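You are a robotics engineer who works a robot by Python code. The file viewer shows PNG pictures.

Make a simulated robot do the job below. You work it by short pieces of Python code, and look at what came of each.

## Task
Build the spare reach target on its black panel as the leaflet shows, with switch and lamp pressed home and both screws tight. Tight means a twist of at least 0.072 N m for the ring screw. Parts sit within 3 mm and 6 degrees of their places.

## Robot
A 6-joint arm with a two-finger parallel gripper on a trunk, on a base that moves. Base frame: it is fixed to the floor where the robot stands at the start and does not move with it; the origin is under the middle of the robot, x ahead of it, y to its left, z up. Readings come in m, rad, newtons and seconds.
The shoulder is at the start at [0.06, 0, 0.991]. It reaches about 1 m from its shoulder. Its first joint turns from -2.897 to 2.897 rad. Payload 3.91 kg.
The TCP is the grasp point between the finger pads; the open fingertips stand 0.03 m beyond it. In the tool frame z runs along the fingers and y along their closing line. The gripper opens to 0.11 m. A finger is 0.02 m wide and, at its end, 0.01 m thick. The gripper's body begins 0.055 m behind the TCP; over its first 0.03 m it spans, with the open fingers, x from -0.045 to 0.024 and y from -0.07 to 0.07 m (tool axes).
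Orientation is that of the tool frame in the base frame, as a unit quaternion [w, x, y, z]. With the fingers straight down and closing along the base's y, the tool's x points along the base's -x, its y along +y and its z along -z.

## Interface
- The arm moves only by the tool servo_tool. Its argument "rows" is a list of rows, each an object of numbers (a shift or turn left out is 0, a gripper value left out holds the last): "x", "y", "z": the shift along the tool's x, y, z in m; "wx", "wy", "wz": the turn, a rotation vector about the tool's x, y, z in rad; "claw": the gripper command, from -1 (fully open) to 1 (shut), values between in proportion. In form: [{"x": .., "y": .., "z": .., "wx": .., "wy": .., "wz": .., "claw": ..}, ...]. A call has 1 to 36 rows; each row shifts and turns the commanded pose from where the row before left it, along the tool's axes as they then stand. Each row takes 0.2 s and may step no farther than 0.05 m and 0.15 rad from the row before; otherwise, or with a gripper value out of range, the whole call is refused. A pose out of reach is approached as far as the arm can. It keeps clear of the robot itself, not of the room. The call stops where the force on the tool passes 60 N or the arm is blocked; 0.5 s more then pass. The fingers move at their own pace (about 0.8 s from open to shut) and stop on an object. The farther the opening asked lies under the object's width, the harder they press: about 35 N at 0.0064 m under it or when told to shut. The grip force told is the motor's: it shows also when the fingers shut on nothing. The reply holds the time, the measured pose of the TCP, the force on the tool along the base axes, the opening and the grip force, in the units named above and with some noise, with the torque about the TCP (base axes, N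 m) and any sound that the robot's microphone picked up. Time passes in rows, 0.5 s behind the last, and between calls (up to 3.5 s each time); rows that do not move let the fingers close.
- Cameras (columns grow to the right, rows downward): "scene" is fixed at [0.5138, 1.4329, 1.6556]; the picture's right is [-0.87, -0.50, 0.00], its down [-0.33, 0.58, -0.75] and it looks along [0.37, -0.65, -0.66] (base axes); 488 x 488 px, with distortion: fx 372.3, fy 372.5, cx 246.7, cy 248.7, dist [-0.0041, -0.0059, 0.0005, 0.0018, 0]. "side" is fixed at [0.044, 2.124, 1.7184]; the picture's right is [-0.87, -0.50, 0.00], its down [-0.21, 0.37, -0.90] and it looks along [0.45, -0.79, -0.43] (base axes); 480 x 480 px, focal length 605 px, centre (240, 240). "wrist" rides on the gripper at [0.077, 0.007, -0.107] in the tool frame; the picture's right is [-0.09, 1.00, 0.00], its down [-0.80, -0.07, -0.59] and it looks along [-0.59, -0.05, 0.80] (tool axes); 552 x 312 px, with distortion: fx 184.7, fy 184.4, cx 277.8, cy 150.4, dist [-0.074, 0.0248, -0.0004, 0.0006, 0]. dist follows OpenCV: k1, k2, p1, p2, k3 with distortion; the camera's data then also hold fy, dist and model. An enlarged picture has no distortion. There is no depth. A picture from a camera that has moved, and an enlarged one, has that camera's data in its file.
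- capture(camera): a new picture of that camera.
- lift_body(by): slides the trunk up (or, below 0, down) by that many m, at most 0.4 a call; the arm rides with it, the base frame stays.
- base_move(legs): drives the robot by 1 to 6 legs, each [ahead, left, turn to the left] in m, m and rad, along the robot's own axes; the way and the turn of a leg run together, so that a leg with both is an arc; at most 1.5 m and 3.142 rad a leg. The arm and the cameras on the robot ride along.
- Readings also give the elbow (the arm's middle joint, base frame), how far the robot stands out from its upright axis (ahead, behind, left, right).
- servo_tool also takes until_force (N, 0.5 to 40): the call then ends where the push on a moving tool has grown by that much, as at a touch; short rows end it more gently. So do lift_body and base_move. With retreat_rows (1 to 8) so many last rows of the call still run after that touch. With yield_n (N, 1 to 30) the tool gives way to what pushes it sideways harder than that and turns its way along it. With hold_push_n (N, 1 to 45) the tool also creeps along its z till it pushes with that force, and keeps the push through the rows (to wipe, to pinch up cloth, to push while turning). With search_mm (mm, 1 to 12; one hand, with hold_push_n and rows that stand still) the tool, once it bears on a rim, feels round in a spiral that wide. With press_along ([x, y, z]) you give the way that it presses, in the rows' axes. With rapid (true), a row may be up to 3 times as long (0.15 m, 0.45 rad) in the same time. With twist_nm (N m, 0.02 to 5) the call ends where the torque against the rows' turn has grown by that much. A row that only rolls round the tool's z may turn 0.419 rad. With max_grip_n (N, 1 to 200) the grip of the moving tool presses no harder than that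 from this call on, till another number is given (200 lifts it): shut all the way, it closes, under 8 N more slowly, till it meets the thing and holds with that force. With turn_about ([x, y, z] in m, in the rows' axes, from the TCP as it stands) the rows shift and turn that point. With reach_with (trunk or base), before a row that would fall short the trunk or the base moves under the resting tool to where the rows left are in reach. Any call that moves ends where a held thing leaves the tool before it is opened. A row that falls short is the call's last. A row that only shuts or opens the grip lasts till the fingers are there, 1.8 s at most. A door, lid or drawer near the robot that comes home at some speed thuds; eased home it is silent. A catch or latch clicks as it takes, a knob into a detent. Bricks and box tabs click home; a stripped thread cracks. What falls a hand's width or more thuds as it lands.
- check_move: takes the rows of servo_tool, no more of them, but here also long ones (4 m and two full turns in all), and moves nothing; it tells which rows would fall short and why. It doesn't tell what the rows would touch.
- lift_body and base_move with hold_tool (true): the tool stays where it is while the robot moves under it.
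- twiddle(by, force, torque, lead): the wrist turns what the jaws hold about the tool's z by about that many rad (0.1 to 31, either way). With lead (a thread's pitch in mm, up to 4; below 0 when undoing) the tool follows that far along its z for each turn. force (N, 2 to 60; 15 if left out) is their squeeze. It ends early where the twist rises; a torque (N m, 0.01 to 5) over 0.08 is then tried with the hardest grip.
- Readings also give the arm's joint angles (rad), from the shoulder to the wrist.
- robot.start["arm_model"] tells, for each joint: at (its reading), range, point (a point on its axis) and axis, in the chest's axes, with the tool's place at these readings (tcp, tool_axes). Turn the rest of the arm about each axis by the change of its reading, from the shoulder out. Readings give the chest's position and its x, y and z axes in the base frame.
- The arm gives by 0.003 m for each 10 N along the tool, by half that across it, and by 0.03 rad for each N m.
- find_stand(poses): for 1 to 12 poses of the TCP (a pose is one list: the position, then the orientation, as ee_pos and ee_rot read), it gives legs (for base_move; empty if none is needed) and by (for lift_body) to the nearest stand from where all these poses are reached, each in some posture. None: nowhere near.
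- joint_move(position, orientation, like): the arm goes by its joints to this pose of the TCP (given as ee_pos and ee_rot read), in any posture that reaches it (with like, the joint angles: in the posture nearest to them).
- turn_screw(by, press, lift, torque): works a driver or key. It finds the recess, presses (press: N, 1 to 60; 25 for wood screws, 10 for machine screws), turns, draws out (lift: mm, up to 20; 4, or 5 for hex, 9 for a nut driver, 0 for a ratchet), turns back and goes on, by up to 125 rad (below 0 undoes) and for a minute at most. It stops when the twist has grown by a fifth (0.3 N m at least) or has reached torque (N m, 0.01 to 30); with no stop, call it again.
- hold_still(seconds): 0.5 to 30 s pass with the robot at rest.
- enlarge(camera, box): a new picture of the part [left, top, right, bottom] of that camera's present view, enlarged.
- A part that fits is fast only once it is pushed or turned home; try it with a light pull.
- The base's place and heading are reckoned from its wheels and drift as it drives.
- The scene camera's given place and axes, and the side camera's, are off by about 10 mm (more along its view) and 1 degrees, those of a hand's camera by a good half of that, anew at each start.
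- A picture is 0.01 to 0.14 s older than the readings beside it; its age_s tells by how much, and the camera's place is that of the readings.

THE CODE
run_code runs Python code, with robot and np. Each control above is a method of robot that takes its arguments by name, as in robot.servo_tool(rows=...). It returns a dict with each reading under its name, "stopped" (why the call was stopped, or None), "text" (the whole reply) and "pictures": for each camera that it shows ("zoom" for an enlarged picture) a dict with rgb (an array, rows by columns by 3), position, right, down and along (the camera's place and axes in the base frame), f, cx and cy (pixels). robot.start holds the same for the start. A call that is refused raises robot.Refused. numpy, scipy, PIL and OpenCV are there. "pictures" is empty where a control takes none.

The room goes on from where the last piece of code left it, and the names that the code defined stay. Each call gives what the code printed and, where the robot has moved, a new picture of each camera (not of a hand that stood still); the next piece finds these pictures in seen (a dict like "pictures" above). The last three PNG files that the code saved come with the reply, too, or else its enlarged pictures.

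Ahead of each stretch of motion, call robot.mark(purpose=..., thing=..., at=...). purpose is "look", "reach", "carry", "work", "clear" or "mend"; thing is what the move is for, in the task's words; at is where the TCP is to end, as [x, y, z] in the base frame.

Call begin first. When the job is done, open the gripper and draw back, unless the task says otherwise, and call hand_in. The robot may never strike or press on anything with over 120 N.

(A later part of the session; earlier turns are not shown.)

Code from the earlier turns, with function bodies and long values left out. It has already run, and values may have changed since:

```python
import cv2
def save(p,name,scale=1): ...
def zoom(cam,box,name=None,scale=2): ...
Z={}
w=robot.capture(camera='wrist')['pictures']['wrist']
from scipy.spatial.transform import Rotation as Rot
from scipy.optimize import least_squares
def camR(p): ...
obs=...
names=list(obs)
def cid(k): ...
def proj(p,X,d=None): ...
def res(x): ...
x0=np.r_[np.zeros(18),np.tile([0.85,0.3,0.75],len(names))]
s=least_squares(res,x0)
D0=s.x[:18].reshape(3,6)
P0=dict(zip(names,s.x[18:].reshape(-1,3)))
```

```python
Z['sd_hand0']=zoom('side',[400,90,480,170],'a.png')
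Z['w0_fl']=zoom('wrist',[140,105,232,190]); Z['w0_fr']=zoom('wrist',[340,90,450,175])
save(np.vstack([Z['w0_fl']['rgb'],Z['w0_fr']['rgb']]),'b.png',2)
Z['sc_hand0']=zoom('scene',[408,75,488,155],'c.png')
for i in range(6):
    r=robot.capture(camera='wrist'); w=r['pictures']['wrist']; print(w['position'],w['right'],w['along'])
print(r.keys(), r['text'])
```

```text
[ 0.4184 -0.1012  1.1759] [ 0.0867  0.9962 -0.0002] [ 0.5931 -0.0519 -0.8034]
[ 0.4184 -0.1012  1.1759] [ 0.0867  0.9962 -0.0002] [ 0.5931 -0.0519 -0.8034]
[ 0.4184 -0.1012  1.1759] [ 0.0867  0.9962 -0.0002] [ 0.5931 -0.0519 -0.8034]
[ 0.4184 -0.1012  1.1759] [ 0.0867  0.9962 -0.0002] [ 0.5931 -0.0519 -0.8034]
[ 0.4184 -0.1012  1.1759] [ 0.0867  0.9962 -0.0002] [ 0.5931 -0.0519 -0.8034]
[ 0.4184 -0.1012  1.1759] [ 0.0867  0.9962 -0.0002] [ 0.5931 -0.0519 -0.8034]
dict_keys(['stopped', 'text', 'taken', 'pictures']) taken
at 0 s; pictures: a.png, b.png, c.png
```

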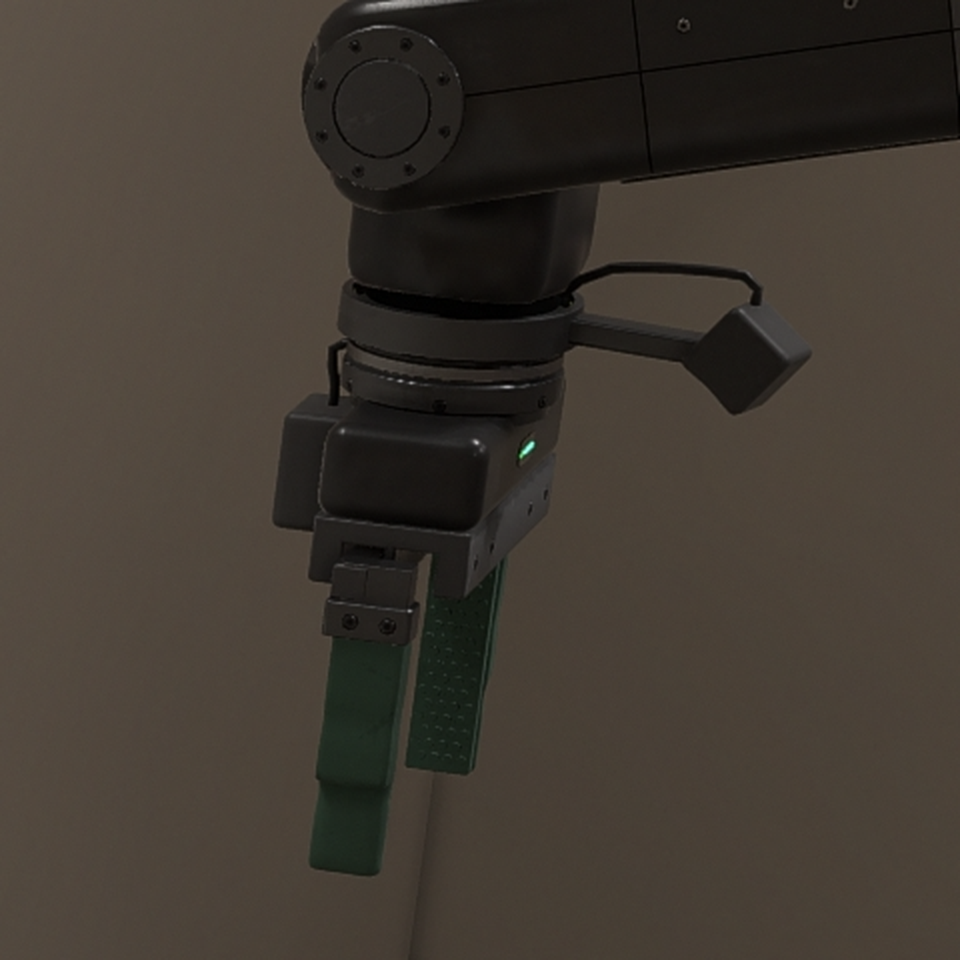

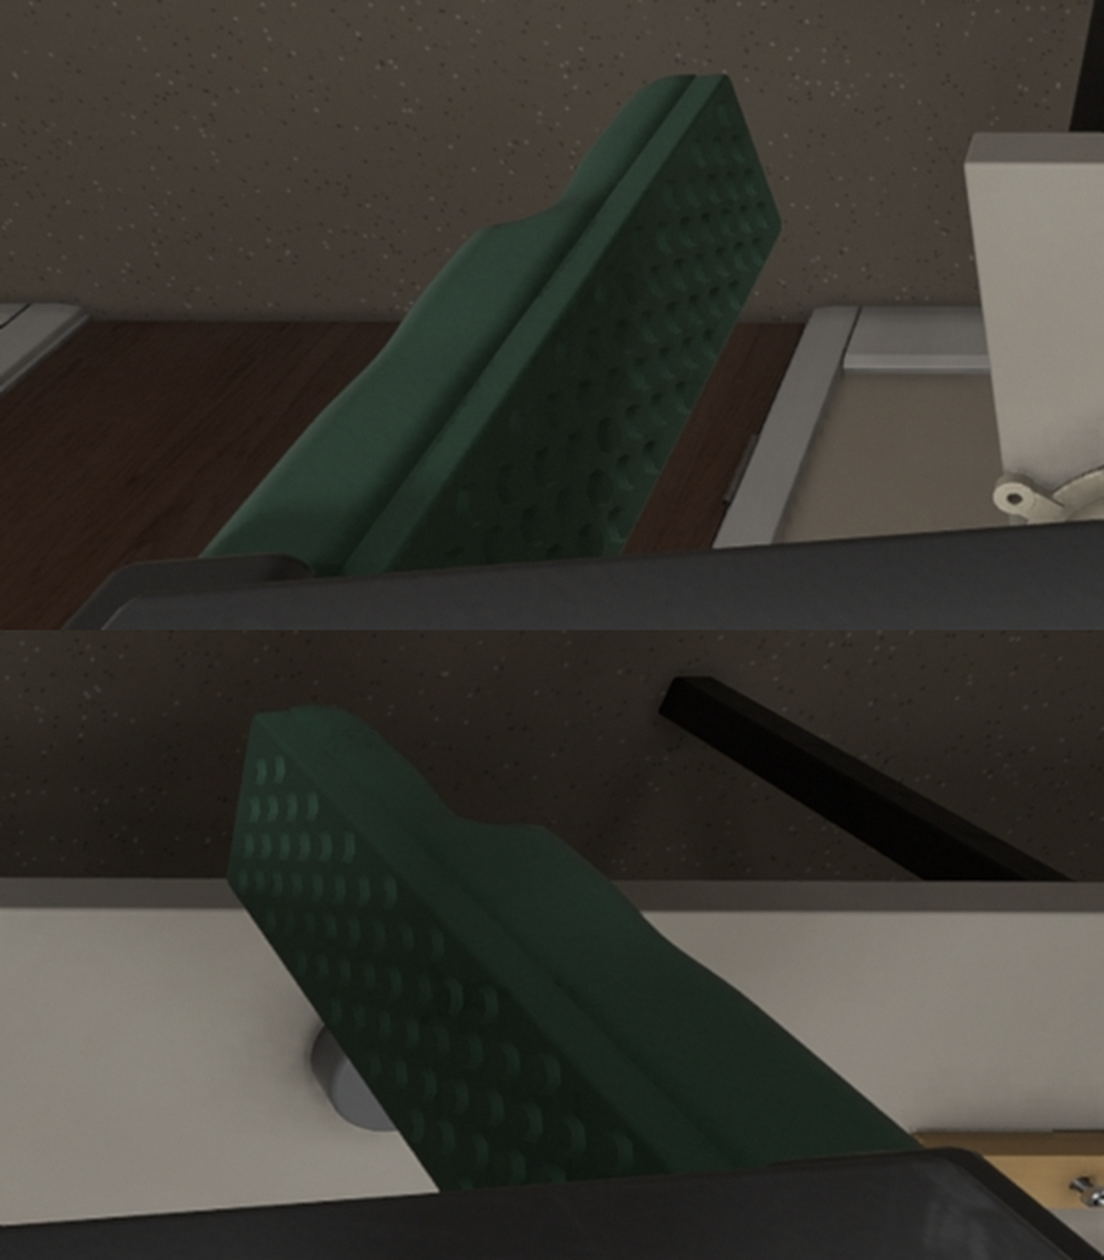

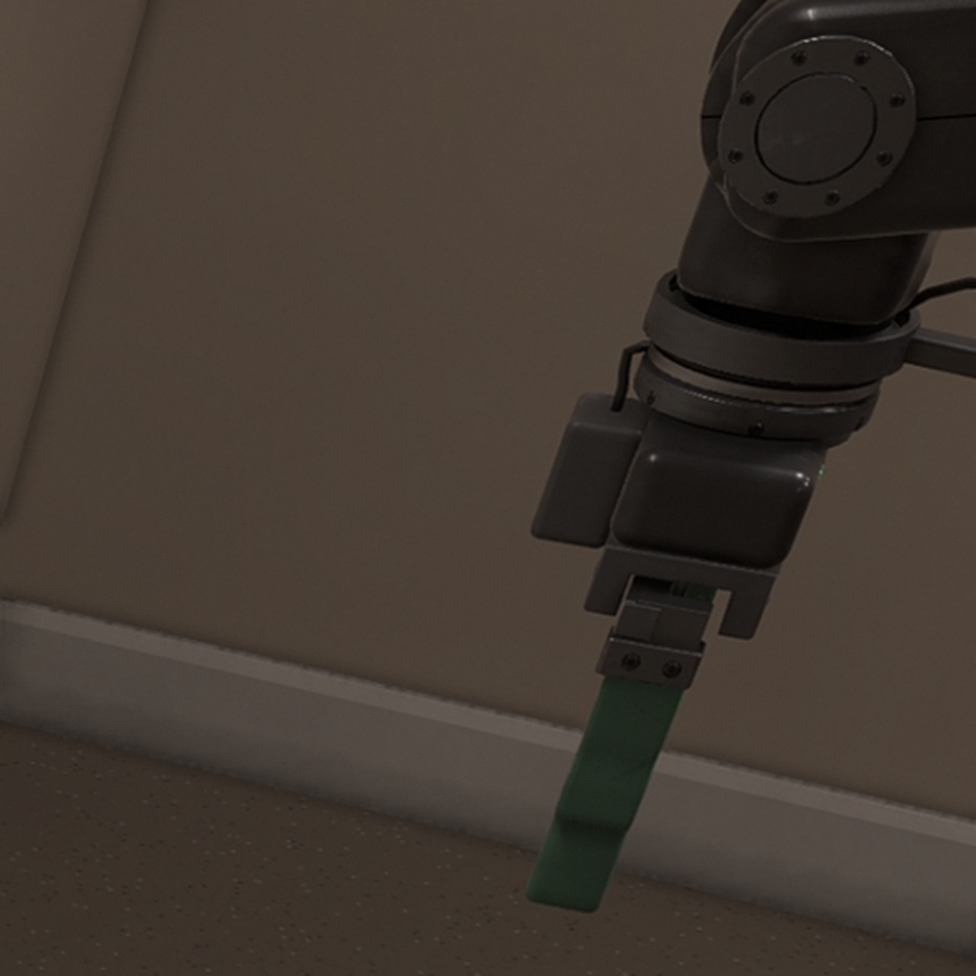

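```python
def q2R(q): return Rot.from_quat([q[1],q[2],q[3],q[0]]).as_matrix()
def R2q(R):
    q=Rot.from_matrix(R).as_quat(); return [float(q[3]),float(q[0]),float(q[1]),float(q[2])]
Rt=q2R(robot.start['ee_rot']); pt=np.array(robot.start['ee_pos'])
print(robot.start['ee_pos'],robot.start['ee_rot'], robot.start['pictures']['wrist']['position'])
Rct=Rt.T@camR(Z['w0']); pct=Rt.T@(Z['w0']['position']-pt); print(Rct,pct)
for k,X,uv in [('w0_fl',[.01,-.055,.03],(727,75)),('w0_fl',[-.01,-.055,.03],(781,224)),('w0_fr',[.01,.055,.03],(254,86)),('w0_fr',[-.01,.055,.03],(228,251))]:
    print(2*proj(Z[k],pt+Rt@np.array(X)),uv, Z[k]['f'])
def ray(p,u,v,d=None):
    R=camR(p); c=np.array(p['position'],float)
    if d is not None:
        R=Rot.from_rotvec(d[3:]).as_matrix()@R; c=c+d[:3]
    return c,R@np.array([(u-p['cx'])/p['f'],(v-p['cy'])/p['f'],1])
def onz(p,u,v,z,d=None):
    c,r=ray(p,u,v,d); return c+r*(z-c[2])/r[2]
def oz(k,u,v,z): return onz(Z[k],u/2,v/2,z,D0[cid(k)])
for k,uv in [('w0_fl',(727,75)),('w0_fl',(781,224)),('w0_fr',(254,86)),('w0_fr',(228,251))]:
    print(Rt.T@(onz(Z[k],uv[0]/2,uv[1]/2,pt[2]-.03)-pt))
def tri(lst):
    A=np.zeros((3,3));b=np.zeros(3)
    for k,u,v in lst:
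        c,r=ray(Z[k],u/2,v/2,D0[cid(k)]); r/=np.linalg.norm(r); M=np.eye(3)-np.outer(r,r); A+=M;b+=M@c
    return np.linalg.solve(A,b)
print('sw top corners',[oz('sc_panel',*uv,.7815) for uv in [(485,195),(519,208),(569,167),(536,156)]])
print('sw bottom',tri([('sc_panel',519,244),('sd_panel',544,309)]),tri([('sc_panel',519,208),('sd_panel',544,265)]))
print('panel bottom',tri([('sc_panel',531,828),('sd_panel',523,741)]))
print('boss outer',oz('sc_panel',305,436,.8075),oz('sc_panel',595,436,.8075),'inner',oz('sc_panel',355,436,.8075),oz('sc_panel',544,436,.8075))
print('button',oz('sd_ring',338,740,.787),oz('sd_ring',519,740,.787))
print('screw head',oz('sc_drv',365,660,.79),oz('sc_drv',400,660,.79))
print('lamp',oz('sc_drv',441,560,.795),oz('sc_drv',495,560,.795),oz('sc_drv',434,585,.786),oz('sc_drv',495,585,.786))
print('fingertip by side/scene',tri([('sd_hand0',345,872),('sc_hand0',561,907)]))
```

```text
[0.4959, -0.1063, 1.0701] [0.0, 0.0, 1.0, 0.0] [ 0.4184 -0.1012  1.1759]
[[-0.0868 -0.8004 -0.5931]
 [ 0.9962 -0.0696 -0.0518]
 [ 0.0002 -0.5954  0.8034]] [ 0.0775  0.0051 -0.1058]
[759.6809 140.2906] (727, 75) 655.9
[807.1695 282.3453] (781, 224) 655.9
[187.5327 178.0869] (254, 86) 649.4
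[164.8623 329.4382] (228, 251) 649.4
[ 0.0184 -0.0562  0.03  ]
[-0.0014 -0.0558  0.03  ]
[0.0203 0.0607 0.03  ]
[0.0002 0.061  0.03  ]
sw top corners [array([1.0489, 0.3497, 0.7815]), array([1.0358, 0.3504, 0.7815]), array([1.0323, 0.3213, 0.7815]), array([1.0447, 0.3214, 0.7815])]
sw bottom [1.036  0.3485 0.7655] [1.0363 0.349  0.7805]
panel bottom [0.9019 0.597  0.7681]
boss outer [1.0214 0.5184 0.8075] [0.9465 0.4739 0.8075] inner [1.0085 0.5107 0.8075] [0.9597 0.4817 0.8075]
button [0.7528 0.144  0.787 ] [0.7039 0.1155 0.787 ]
screw head [0.8203 0.4183 0.79  ] [0.8123 0.4136 0.79  ]
lamp [0.8172 0.375  0.795 ] [0.8047 0.3676 0.795 ] [0.818  0.3749 0.786 ] [0.8039 0.3665 0.786 ]
fingertip by side/scene [ 0.4809 -0.049   1.047 ]
at 0 s; pictures: none, as the robot has not moved
```

```python
R0=np.diag([-1.,1,-1])
def Ryaw(a): return Rot.from_euler('z',a).as_matrix()@R0
def pose(p,a): return [float(v) for v in p]+R2q(Ryaw(np.radians(a)))
poses=[pose([1.05,.335,.795],-96),pose([.99,.495,.815],-96),pose([1.07,.43,.82],-6),pose([.735,.13,.80],-6),pose([.84,-.215,.82],0),pose([.825,.42,.81],0),pose([1.07,.43,.95],-6)]
r=robot.find_stand(poses=poses); print(r)
AM=robot.start['arm_model']
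def fk(q):
    T=np.eye(4)
    for i in range(7):
        ax=np.array(AM['axis'][i]); 
        if np.linalg.norm(ax)<.5: continue
        ax=ax/np.linalg.norm(ax); Rm=Rot.from_rotvec(ax*(q[i]-AM['at'][i])).as_matrix(); p=np.array(AM['point'][i])
        Ti=np.eye(4); Ti[:3,:3]=Rm; Ti[:3,3]=p-Rm@p; T=T@Ti
    return T[:3,:3]@np.array(AM['tcp'])+T[:3,3], T[:3,:3]@np.array(AM['tool_axes']).T
def ik(p,R,chest,head=0,q0=None):
    Rb=Rot.from_euler('z',head).as_matrix(); pl=Rb.T@(np.array(p)-chest); Rl=Rb.T@R
    def f(q):
        a,B=fk(q); return np.r_[a-pl,0.3*Rot.from_matrix(B@Rl.T).as_rotvec(),q[2]]
    s=least_squares(f,AM['at'] if q0 is None else q0); return s.x,np.linalg.norm(s.fun)
for ps in poses:
    print(ps[:3],*ik(ps[:3],q2R(ps[3:]),np.array([.37,.25,.9915])))
print('legs',onz(Z['w0_fr'],685/2,(695-630)/2,0))
sc=robot.start['pictures']['scene']; print(onz(sc,356,294,0,D0[0]),onz(sc,239,410,0,D0[0]))
sd=robot.start['pictures']['side']; Z['sc_full']=sc; Z['sd_full']=sd
print('leaflet top right',tri([('sc_full',2*223,2*146),('sd_full',2*193,2*163)]),'top left',tri([('sc_full',2*141,2*193),('sd_full',2*109,2*196)]),'bottom right',tri([('sc_panel',349,168),('sd_panel',363,243)]))
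print('palm top',tri([('sc_panel',37,556),('sd_panel',12,444)]))
```

```text
{'stopped': None, 'text': 'legs: [[0.45, 0.225, 0.0]]\nby: 0.0', 'legs': [[0.45, 0.225, 0.0]], 'by': 0.0, 'pictures': {}}
[1.05, 0.335, 0.795] [-0.2398  1.0685  0.      1.0963  0.0006  0.9776  1.9152] 1.3078995978750852e-14
[0.99, 0.495, 0.815] [-0.5182  1.0111  0.      1.1527  0.0008  0.9784  2.1935] 2.4555126247458805e-12
[1.07, 0.43, 0.82] [-0.3714  1.1059 -0.      0.9246  0.0006  1.1119  0.476 ] 4.241829811270948e-10
[0.735, 0.13, 0.8] [ 0.1752  0.6823  0.      2.0718  0.0003  0.3884 -0.0705] 7.138496561619019e-11
[0.84, -0.215, 0.82] [ 0.7425  1.0192 -0.      1.1166 -0.0004  1.0065 -0.7421] 1.3676811657937747e-10
[0.825, 0.42, 0.81] [-0.5569  0.759  -0.      1.7699  0.0012  0.6133  0.5562] 5.044619287135268e-10
[1.07, 0.43, 0.95] [-0.3713  0.9537 -0.      0.8349  0.0006  1.3537  0.4761] 4.304897863245731e-11
legs [0.9281 0.7738 0.    ]
[ 0.6849 -0.1996  0.    ] [0.9251 0.7636 0.    ]
leaflet top right [1.2505 0.3304 1.0251] top left [1.3004 0.7374 1.0192] bottom right [1.1004 0.3494 0.7734]
palm top [1.0366 0.6425 0.8443]
at 0 s; pictures: scene, wrist, side
```

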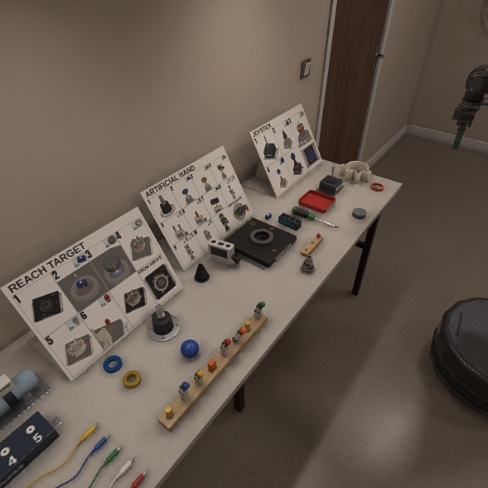

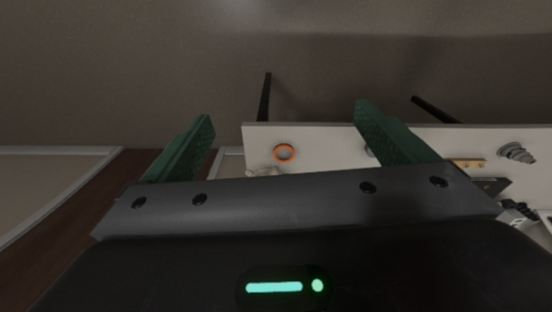

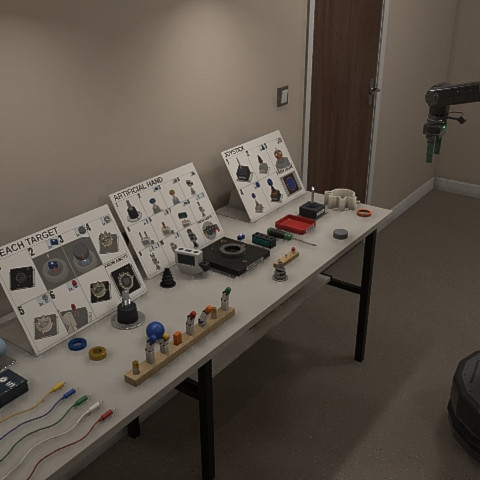

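```python
robot.mark(purpose='reach',thing='switch',at=[0.906,0.144,1.07])
r=robot.base_move(legs=[[0.41,0.25,0.0]]); print(r['text']); last=r
w=r['pictures']['wrist']; Rt=q2R(r['ee_rot']); print(Rt.T@(w['position']-np.array(r['ee_pos'])), Rt.T@camR(w))
```

```text
t: 3.1
ee_pos: [0.9082, 0.1445, 1.0678]
ee_rot: [-0.001, -0.004, 1.0, -0.001]
ft_force: [0.1, 0.4, 0.4]
ft_torque: [-0.01, -0.01, 0.01]
opening: 0.1099
grasp_force: 0.1
joint angles: [0.096, 0.365, 0.0, 1.452, 0.0, 1.325, -0.096]
elbow: [0.5788, 0.2414, 1.4099]
trunk travel left (down, up): [-0.406, 0.134]
robot x, y, heading: [0.4121, 0.2497, 0.004]
stands out: [0.543, 0.28, 0.28, 0.28]
chest position: [0.4131, 0.2483, 0.991]
chest axes: [[1.0, 0.0084, -0.0009], [-0.0084, 1.0, 0.0002], [0.0009, -0.0002, 1.0]]
Traceback (most recent call last):
  File "code10", line 4, in <module>
    w=r['pictures']['wrist']; Rt=q2R(r['ee_rot']); print(Rt.T@(w['position']-np.array(r['ee_pos'])), Rt.T@camR(w))
      ~~~~~~~~~~~~~^^^^^^^^^
KeyError: 'wrist'
at 3 s; pictures: scene, wrist, side
```

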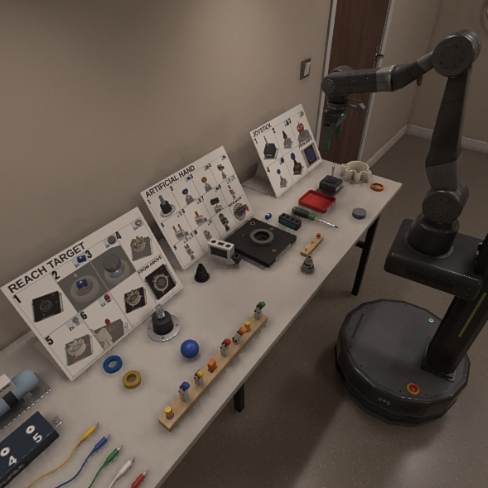

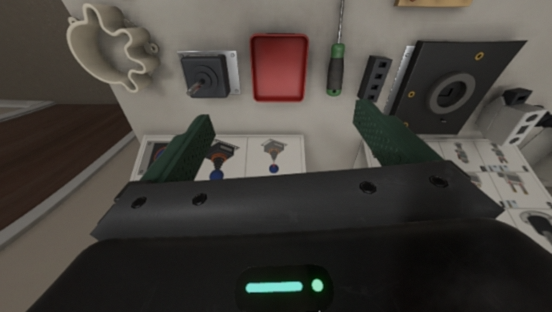

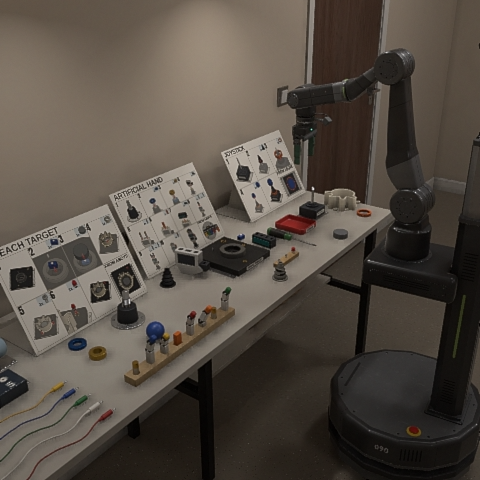

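```python
LOG=[(robot.start,Z['w0'])]
def logit(r):
    w=robot.capture(camera='wrist')['pictures']['wrist']; LOG.append((r,w))
    Rt=q2R(r['ee_rot']); 
    return Rt.T@(w['position']-np.array(r['ee_pos'])), Rot.from_matrix(Rt.T@camR(w)@Rct.T).as_rotvec()
print(logit(last), last['ee_rot'], LOG[-1][1]['position'],seen['wrist']['position'])
Z['w1_ring']=zoom('wrist',[55,0,170,100],'a.png')
Z['w1_panel']=zoom('wrist',[380,30,535,140],'b.png')
Z['w1_mid']=zoom('wrist',[170,0,400,120],'c.png')
Z['sd_hand1']=zoom('side',[270,95,350,175]); Z['sc_hand1']=zoom('scene',[300,85,380,165])
```

```text
(array([ 0.0777,  0.0077, -0.1084]), array([-0.0027,  0.0008,  0.0015])) [-0.001, -0.004, 1.0, -0.001] [0.8307 0.1518 1.1763] [0.8307 0.1518 1.1763]
at 3 s; pictures: a.png, b.png, c.png
```

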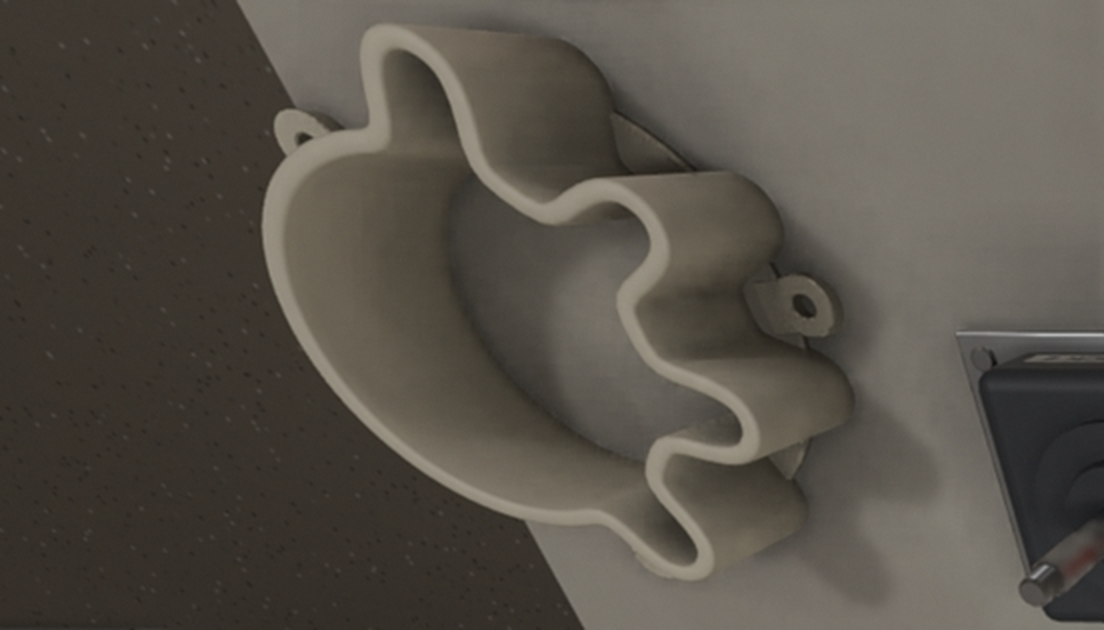

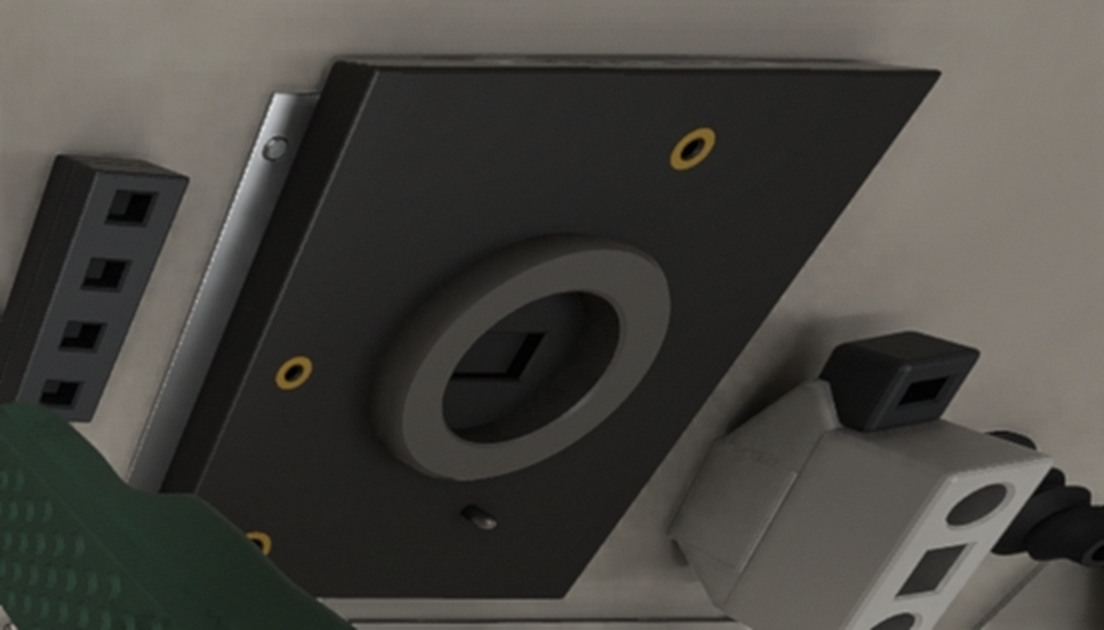

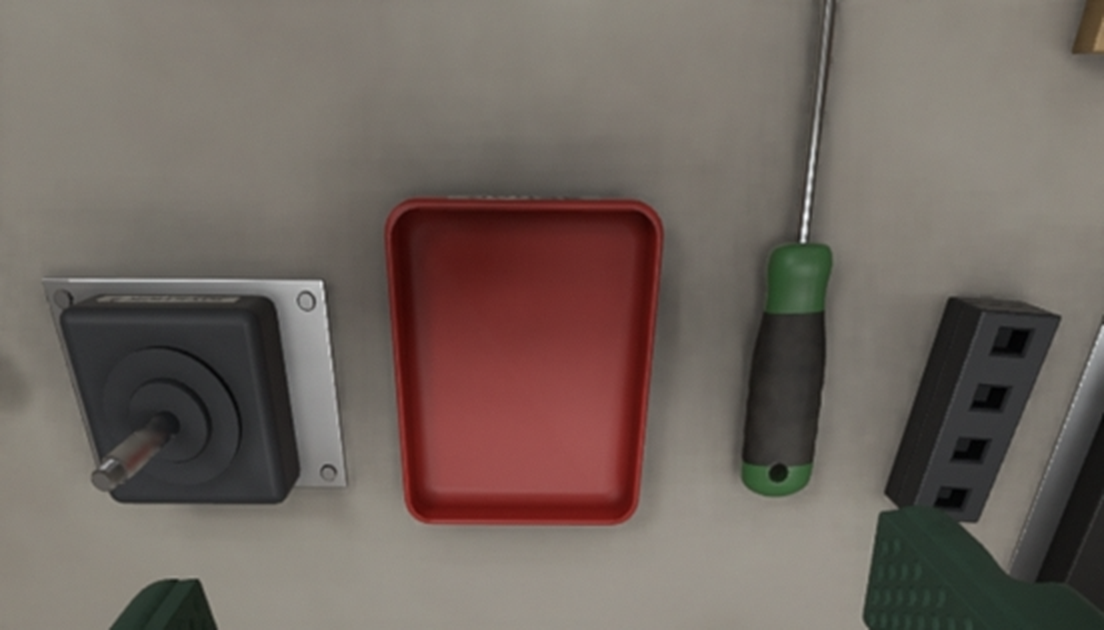

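```python
pct=np.array([.077,.007,-.107])
def toolpose(p):
    Rc=camR(p); R=Rc@Rct.T; return np.array(p['position'])-R@pct,R
def add(n,*o): obs.setdefault(n,[]); obs[n]+=[x for x in o if x not in obs[n]]
add('insA',('w1_panel',294,372)); add('insB',('w1_panel',693,148)); add('pFL',('w1_panel',941,71)); add('pFR',('w1_panel',376,68)); add('pintop',('w1_panel',491,523))
add('earP',('w1_ring',804,306)); add('ear2',('w1_ring',303,141)); add('joytop',('w1_ring',1034,592),('w1_mid',102,481)); add('hhole',('w1_mid',779,473)); add('shaft0',('w1_mid',803,246))
FING=[('w0_fl',1,-1,.1099,727,75),('w0_fl',-1,-1,.1099,781,224),('w0_fr',1,1,.1099,254,86),('w0_fr',-1,1,.1099,228,251)]
PLANES=[['lamphole','insA','insB'],['earP','ear2'],['scr1','scr2']]
SIG={'pFL':2,'pFR':2,'pintop':2,'hhole':2,'shaft0':3,'lamptop':2,'tip':2,'boss':1.5,'joytop':1.2}
CAL={}
def truecam(k,C=None):
    C=C or CAL; p=Z[k]; R=camR(p); c=np.array(p['position'],float); v=k.split('_')[0]
    if v in('sc','sd'):
        d=C[v]; return c+d[:3],Rot.from_rotvec(d[3:]).as_matrix()@R
    tp,TR=toolpose(p); d=C['he']
    if v in C:
        e=C[v]; tp=tp+e[:3]; TR=Rot.from_rotvec(e[3:]).as_matrix()@TR
    return tp+TR@(pct+d[:3]), TR@Rot.from_rotvec(d[3:]).as_matrix()@Rct
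def pj(k,X,cam=None):
    c,R=cam or truecam(k); p=Z[k]; q=(np.asarray(X)-c)@R
    return 2*np.stack([p['f']*q[...,0]/q[...,2]+p['cx'],p['f']*q[...,1]/q[...,2]+p['cy']],-1)
def ry(k,u,v,cam=None):
    c,R=cam or truecam(k); p=Z[k]; return c,R@np.array([(u/2-p['cx'])/p['f'],(v/2-p['cy'])/p['f'],1])
def oz(k,u,v,z,cam=None):
    c,r=ry(k,u,v,cam); return c+r*(z-c[2])/r[2]
def tcam(C=None):
    d=(C or CAL)['he']; return pct+d[:3],Rot.from_rotvec(d[3:]).as_matrix()@Rct
def tri(lst):
    A=np.zeros((3,3));b=np.zeros(3)
    for k,u,v in lst:
        c,r=ry(k,u,v); r/=np.linalg.norm(r); M=np.eye(3)-np.outer(r,r); A+=M;b+=M@c
    return np.linalg.solve(A,b)
PT=dict(P0)
def BA(sp=0.0004,sr=0.001,show=True):
    global CAL,PT
    nm=[n for n in obs if len(obs[n])>1]
    views=sorted({k.split('_')[0] for n in nm for k,_,_ in obs[n] if k[0]=='w'})
    blocks=['sc','sd','he']+views; nb=len(blocks)*6
    keys={k for n in nm for k,_,_ in obs[n]}
    rep={k.split('_')[0]:k for k in keys}
    def un(x): return {b:x[6*i:6*i+6] for i,b in enumerate(blocks)},x[nb:nb+1],dict(zip(nm,x[nb+1:].reshape(-1,3)))
    def rs(x,verbose=False):
        C,fp,P=un(x); cams={v:truecam(k,C) for v,k in rep.items()}; r=[]
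        for n in nm:
            for k,u,v in obs[n]:
                e=pj(k,P[n],cams[k.split('_')[0]])-[u,v]; r+=list(e/(1.2*SIG.get(n,1)))
                if verbose and np.abs(e).max()>3: print('  res',n,k,e)
        tc=tcam(C)
        for k,sx,sy,op,u,v in FING:
            e=pj(k,[sx*fp[0],sy*op/2,.03],tc)-[u,v]; r+=list(e/2.5)
            if verbose and np.abs(e).max()>3: print('  fing',k,e)
        r.append((fp[0]-.01)/.0007)
        for b in blocks:
            s={'sc':[.01]*3+[.015]*3,'sd':[.01]*3+[.015]*3,'he':[.006]*3+[.01]*3,'w0':[.01,.01,.001,.001,.001,.015]}.get(b,[sp]*3+[sr]*3)
            r+=list(C[b]/s)
        for pl in PLANES:
            zs=np.array([P[n][2] for n in pl if n in P]); r+=list((zs-zs.mean())/.0001)
        return np.array(r)
    x0=np.r_[np.concatenate([CAL.get(b,np.zeros(6)) for b in blocks]),.01,np.concatenate([PT[n] if n in PT else tri(obs[n]) for n in nm])]
    s=least_squares(rs,x0,loss='soft_l1',f_scale=2,x_scale=0.001); rs(s.x,True)
    CAL,fp,PT=un(s.x)
    cov=np.linalg.inv(s.jac.T@s.jac); sd_=np.sqrt(np.diag(cov))
    print('cost',s.cost,'n',len(s.fun),'fp',fp)
    if show:
        for i,b in enumerate(blocks): print(b,CAL[b],sd_[6*i:6*i+6] if b=='he' else '')
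        for i,n in enumerate(nm): print(n,PT[n],sd_[nb+1+3*i:nb+4+3*i])
BA()
```

```text
res shaft0 w1_mid [-1.6807 -3.1545]
cost 15.147872019345613 n 156 fp [0.0094]
sc [-0.0096  0.0168 -0.0001 -0.0152 -0.01    0.0168] 
sd [-0.0068 -0.0092 -0.0087 -0.0034 -0.005   0.0064] 
he [-0.0125 -0.0042  0.0094 -0.005  -0.0033  0.0147] [0.0005 0.0005 0.0004 0.0028 0.0038 0.0026]
w0 [0.0085 0.0039 0.0003 0.0002 0.     0.0093] 
w1 [ 0.     -0.     -0.      0.     -0.     -0.0004] 
lamphole [1.0816 0.4345 0.7857] [0.0019 0.0022 0.0021]
insA [1.0027 0.4261 0.7857] [0.0016 0.0019 0.0021]
insB [0.9355 0.5348 0.7857] [0.0016 0.0025 0.0021]
pintop [1.0711 0.5204 0.7982] [0.0019 0.0024 0.0022]
pFL [0.9198 0.6041 0.785 ] [0.0018 0.0029 0.0022]
pFR [0.9008 0.4178 0.785 ] [0.0014 0.002  0.0022]
swbtn [1.0629 0.3404 0.7776] [0.0022 0.003  0.0027]
boss [1.0032 0.5026 0.8024] [0.0022 0.0035 0.0028]
scr1 [0.8355 0.4223 0.7853] [0.0013 0.0021 0.0021]
scr2 [0.8402 0.4678 0.7853] [0.0014 0.0023 0.0021]
lamptop [0.8313 0.376  0.795 ] [0.0018 0.0038 0.003 ]
tip [0.7916 0.2633 0.7646] [0.0017 0.004  0.0032]
orange [ 0.745  -0.1121  0.7738] [0.0013 0.0019 0.0026]
earP [ 0.8645 -0.0973  0.7687] [0.0013 0.0017 0.0025]
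ear2 [ 0.8102 -0.2224  0.7687] [0.0014 0.0024 0.0025]
joytop [ 0.9271 -0.      0.8841] [0.0011 0.0012 0.0021]
bellows [0.8015 0.5374 0.8166] [0.0015 0.0027 0.002 ]
hhole [0.9805 0.2544 0.7912] [0.0014 0.0014 0.0022]
shaft0 [0.8936 0.2607 0.7716] [0.0014 0.0017 0.0024]
at 3 s; pictures: none, as the robot has not moved
```

```python
from scipy.interpolate import CubicSpline, make_interp_spline
def claw(op): return float(np.clip(1-2*op/0.11,-1,1))
def now():
    w=robot.capture(camera='wrist')['pictures']['wrist']; return toolpose(w)
def yawof(R): return float(np.degrees(np.arctan2(-R[0,1],R[1,1])))
def mkrows(poses,start,claws=None):
    p,R=start; rows=[]
    for i,(p2,R2) in enumerate(poses):
        d=R.T@(p2-p); w=Rot.from_matrix(R.T@R2).as_rotvec()
        row=dict(x=float(d[0]),y=float(d[1]),z=float(d[2]),wx=float(w[0]),wy=float(w[1]),wz=float(w[2]))
        if claws is not None and claws[i] is not None: row['claw']=float(claws[i])
        rows.append(row); p,R=p2,R2
    return rows
def roundpath(W,rad):
    W=[np.array(w,float) for w in W]; out=[W[0]]
    for i in range(1,len(W)-1):
        a,b,c=W[i-1],W[i],W[i+1]; la,lc=np.linalg.norm(a-b),np.linalg.norm(c-b)
        A=b+(a-b)/la*min(rad,la*.5); C=b+(c-b)/lc*min(rad,lc*.5)
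        for t in np.linspace(0,1,20): out.append((1-t)**2*A+2*t*(1-t)*b+t*t*C)
    out.append(W[-1]); return np.array(out)
def plan(way,Rend=None,op=None,v=0.22,rad=0.05,start=None,turn=(0,1),opat=0.0,n=None):
    p0,Ra=start or now(); Rend=Ra if Rend is None else Rend
    C=roundpath([p0]+list(way),rad); s=np.r_[0,np.cumsum(np.linalg.norm(np.diff(C,axis=0),axis=1))]; L=max(s[-1],1e-9)
    w=Rot.from_matrix(Ra.T@Rend).as_rotvec()
    N=n or 2
    while True:
        t=np.linspace(0,1,2001); a=min(.5,max(.2,2.5/N)); vel=np.sin(np.clip(np.minimum(t,1-t)/a,0,1)*np.pi/2)**1.5; u=np.cumsum(vel); u=(u-u[0])/(u[-1]-u[0])
        U=np.interp(np.arange(1,N+1)/N,t,u)
        ps=np.stack([np.interp(U*L,s,C[:,j]) for j in range(3)],1)
        Ur=np.clip((U-turn[0])/(turn[1]-turn[0]),0,1)
        poses=[(p,Ra@Rot.from_rotvec(w*x).as_matrix()) for p,x in zip(ps,Ur)]
        rows=mkrows(poses,(p0,Ra),[claw(op) if (op is not None and x>=opat) else None for x in U])
        if max(np.linalg.norm([r['x'],r['y'],r['z']]) for r in rows)<=min(.049,v*.2) and max(np.linalg.norm([r['wx'],r['wy'],r['wz']]) for r in rows)<=.147: return rows
        N+=1
def run(rows,**kw):
    global last
    r=robot.servo_tool(rows=rows,**kw); last=r; logit(r); p,R=toolpose(LOG[-1][1])
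    skip=('elbow','trunk','robot x','stands','chest')
    print(' | '.join(l for l in r['text'].split('\n') if not l.startswith(skip)))
    print('  cam-based',p,'yaw %.2f'%yawof(R),'z',R[:,2]); return r
tgt=np.array([1.060,.340,.87])
rows=plan([[1.02,.30,.97],tgt],Ryaw(np.radians(84)),op=.04,rad=.1); print(len(rows)); print(robot.check_move(rows=rows)['text'])
robot.mark(purpose='reach',thing='switch',at=[1.061,.340,.797])
run(rows)
```

```text
13
every row is in reach
t: 6.6 | ee_pos: [1.0598, 0.3415, 0.8717] | ee_rot: [0.002, -0.671, 0.741, 0.0] | ft_force: [-0.4, -0.2, 0.7] | ft_torque: [0.01, 0.0, 0.05] | opening: 0.0399 | grasp_force: 0.0 | joint angles: [-0.253, 0.888, 0.0, 1.206, 0.002, 1.042, -1.208] | joints allow a turn about the tool's z of: [4.189, -1.745]
  cam-based [1.0598 0.3401 0.8707] yaw 84.11 z [ 0.0022  0.0004 -1.    ]
at 7 s; pictures: scene, wrist, side
```

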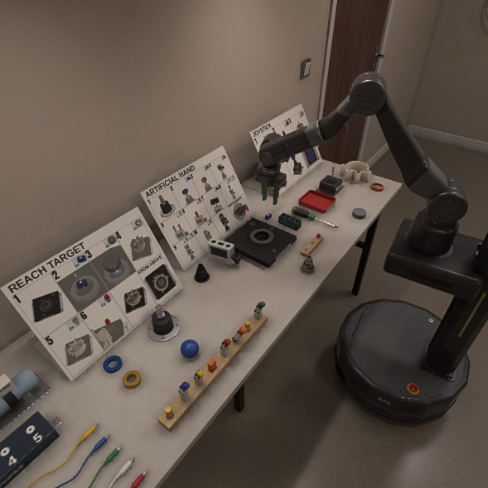

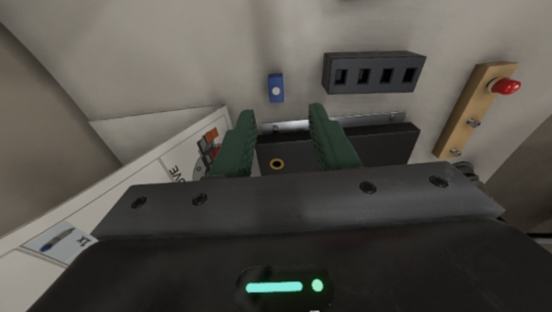

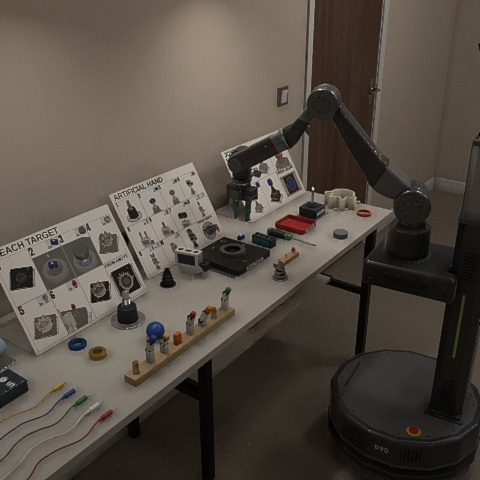

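```python
Z['w2_sw']=zoom('wrist',[232,62,324,114],'a.png')
Z['w2_f']=zoom('wrist',[215,98,345,174],'b.png')
Z['w2_strip']=zoom('wrist',[370,60,545,165],'c.png')
Z['sc_hand2']=zoom('scene',[232,160,312,240]); Z['sd_hand2']=zoom('side',[205,175,285,255])
```

```text
at 7 s; pictures: a.png, b.png, c.png
```

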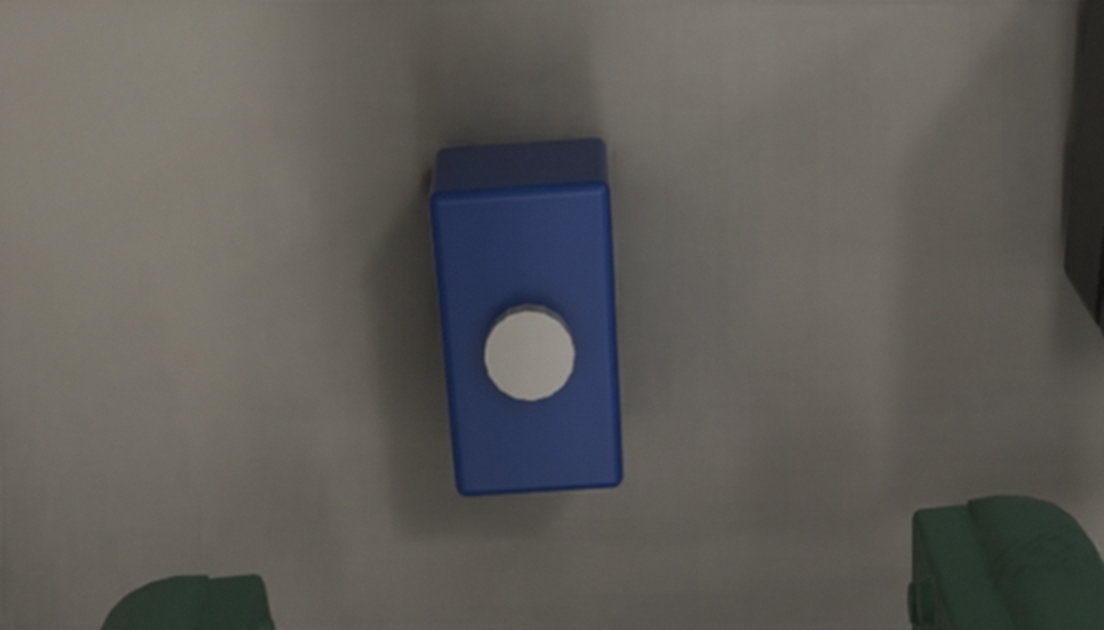

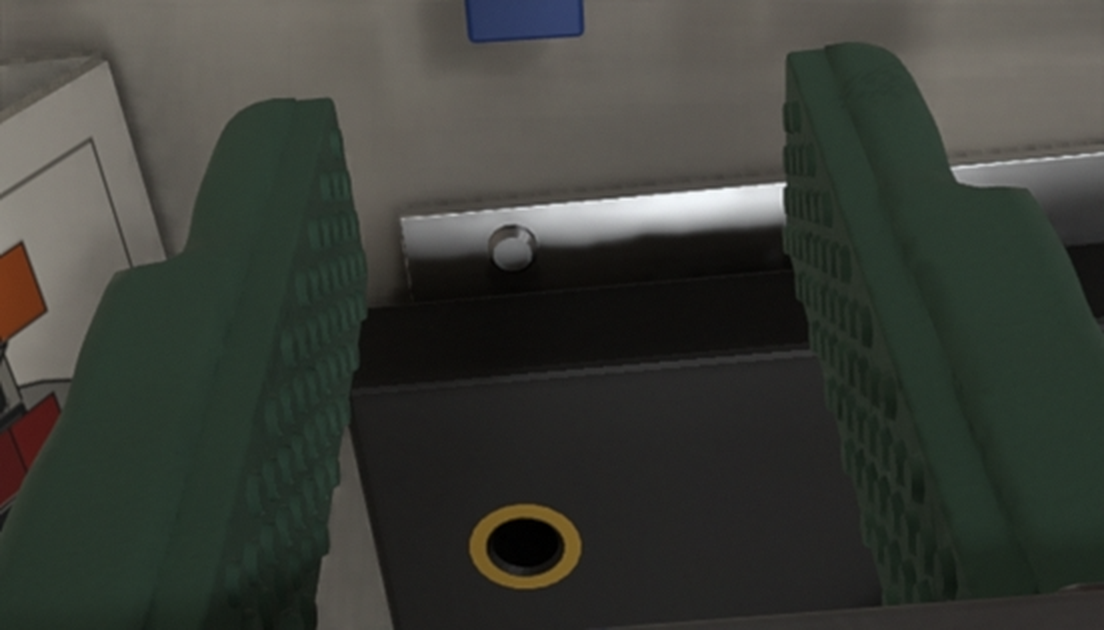

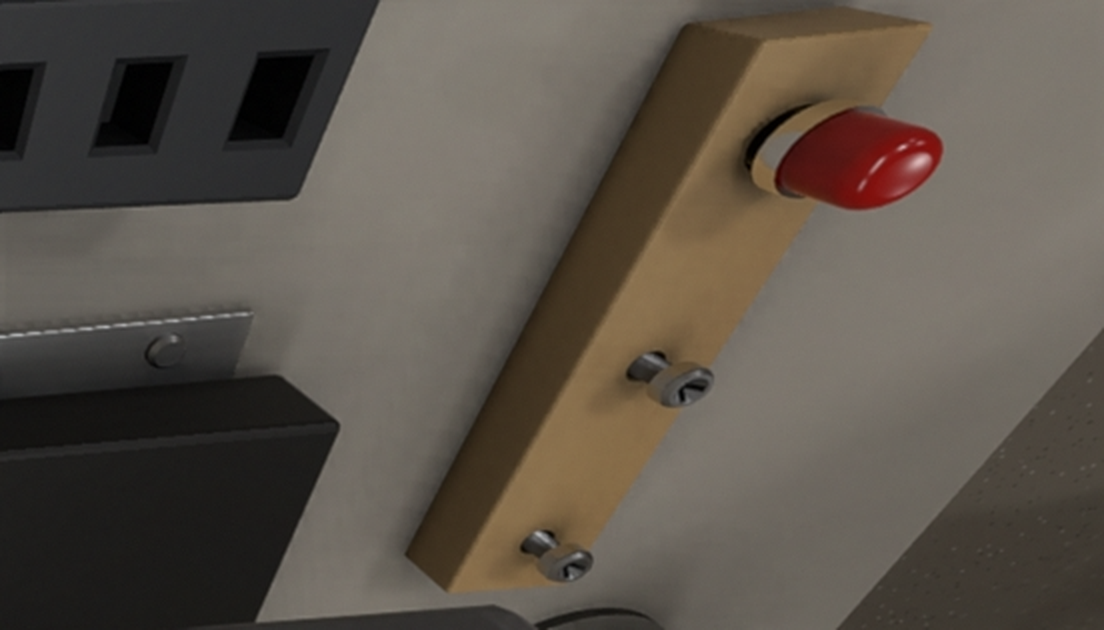

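```python
add('swbtn',('w2_sw',529.5,355.5)); add('lamphole',('w2_f',525.5,546.5)); add('pFR',('w2_strip',339,426)); add('scr1',('w2_strip',691,388)); add('scr2',('w2_strip',573,566))
add('boltFR',('w2_strip',169,351),('w1_panel',277,148))
add('sq1',('w2_strip',279,99),('w1_panel',131,207))
FING+=[('w2_sw',1,-1,.0399,262,574),('w2_sw',1,1,.0399,912,510),('w2_f',1,-1,.0399,333,98),('w2_f',1,1,.0399,786,53)]
BA()
zt=PT['swbtn'][2]-.002
cs=np.array([oz('w2_sw',*uv,zt) for uv in [(429,194),(609,181),(624,487),(458,497)]]); print(cs,cs.mean(0))
for a,b in[(0,3),(1,2),(1,0),(2,3)]:
    d=cs[b]-cs[a]; print(np.linalg.norm(d),np.degrees(np.arctan2(d[1],d[0])))
print('sw bottom/top',tri([('sc_panel',519,244),('sd_panel',544,309)]),tri([('sc_panel',519,208),('sd_panel',544,265),('w2_sw',624,487)]))
d=PT['pFL']-PT['pFR']; print('panel dir',np.degrees(np.arctan2(d[1],d[0])))
def overlay(k,pts,name,lines=None):
    im=cv2.resize(np.ascontiguousarray(Z[k]['rgb']).astype('uint8'),None,fx=2,fy=2,interpolation=cv2.INTER_CUBIC)
    for X in pts:
        u=pj(k,X); cv2.circle(im,(int(round(u[0]-.5)),int(round(u[1]-.5))),2,(255,40,255),-1)
    save(im,name)
tp,TR=toolpose(Z['w2_sw'])
fp=[tp+TR@np.array([sx*.0095,sy*y,.03]) for sx in(-1,1) for sy in(-1,1) for y in(.02,.03)]
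overlay('sc_hand2',fp,'a.png'); overlay('sd_hand2',fp,'b.png')
```

```text
res shaft0 w1_mid [-1.6739 -3.1451]
  fing w2_sw [ 6.1479 -0.7476]
  fing w2_sw [-6.2041  1.1243]
  fing w2_f [ 4.2804 -0.7677]
  fing w2_f [-4.2607  0.9272]
cost 27.775369836749853 n 188 fp [0.0095]
sc [-0.0102  0.0243 -0.0036 -0.0176 -0.0121  0.0157] 
sd [-0.0071  0.0013 -0.0131 -0.0054 -0.0064  0.0048] 
he [-0.0124 -0.0039  0.0101 -0.0029 -0.0063  0.0148] [0.0004 0.0003 0.0003 0.0015 0.0025 0.0018]
w0 [0.0053 0.0028 0.0001 0.     0.0002 0.008 ] 
w1 [-0.      0.     -0.0002  0.0001  0.     -0.0005] 
w2 [ 0.     -0.0001  0.0002  0.0002 -0.0001  0.0003] 
lamphole [1.084  0.4349 0.7823] [0.0005 0.0008 0.0011]
insA [1.0046 0.4272 0.7823] [0.0006 0.0007 0.0011]
insB [0.9371 0.5366 0.7824] [0.0007 0.0009 0.0011]
pintop [1.0732 0.522  0.7951] [0.0008 0.0011 0.0014]
pFL [0.9213 0.6062 0.7815] [0.0009 0.0012 0.0012]
pFR [0.9026 0.4192 0.7814] [0.0007 0.0008 0.0011]
swbtn [1.065  0.3408 0.7744] [0.0004 0.0005 0.0012]
boss [1.0051 0.504  0.7992] [0.0016 0.0027 0.0022]
scr1 [0.8366 0.4238 0.7819] [0.0008 0.0007 0.001 ]
scr2 [0.8414 0.4694 0.7819] [0.0008 0.0008 0.001 ]
lamptop [0.8324 0.3772 0.7917] [0.0015 0.0034 0.0024]
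tip [0.7925 0.2638 0.7612] [0.0015 0.0037 0.0025]
orange [ 0.7455 -0.1141  0.7705] [0.0012 0.0013 0.0014]
earP [ 0.8656 -0.0995  0.7656] [0.001  0.0012 0.0015]
ear2 [ 0.8109 -0.2255  0.7656] [0.0012 0.0016 0.0015]
joytop [ 0.9284 -0.0015  0.8814] [0.0008 0.0008 0.0011]
bellows [0.8025 0.5396 0.8132] [0.001 0.001 0.001]
hhole [0.9822 0.2545 0.7882] [0.0008 0.001  0.0013]
shaft0 [0.895  0.2609 0.7683] [0.001  0.0013 0.0015]
boltFR [0.9278 0.4077 0.7606] [0.0007 0.0007 0.0012]
sq1 [0.9358 0.345  0.7902] [0.0006 0.0005 0.001 ]
[[1.0708 0.3258 0.7724]
 [1.0552 0.328  0.7724]
 [1.059  0.3554 0.7724]
 [1.0746 0.3532 0.7724]] [1.0649 0.3406 0.7724]
0.027653200114804145 82.06935616129105
0.027755144426356917 82.16868315364917
0.015670988790135856 -7.749181697618816
0.01571911292813763 -8.12117038464058
sw bottom/top [1.06   0.3542 0.7567] [1.0593 0.3556 0.7724]
panel dir 84.27041323082418
at 7 s; pictures: a.png, b.png
```

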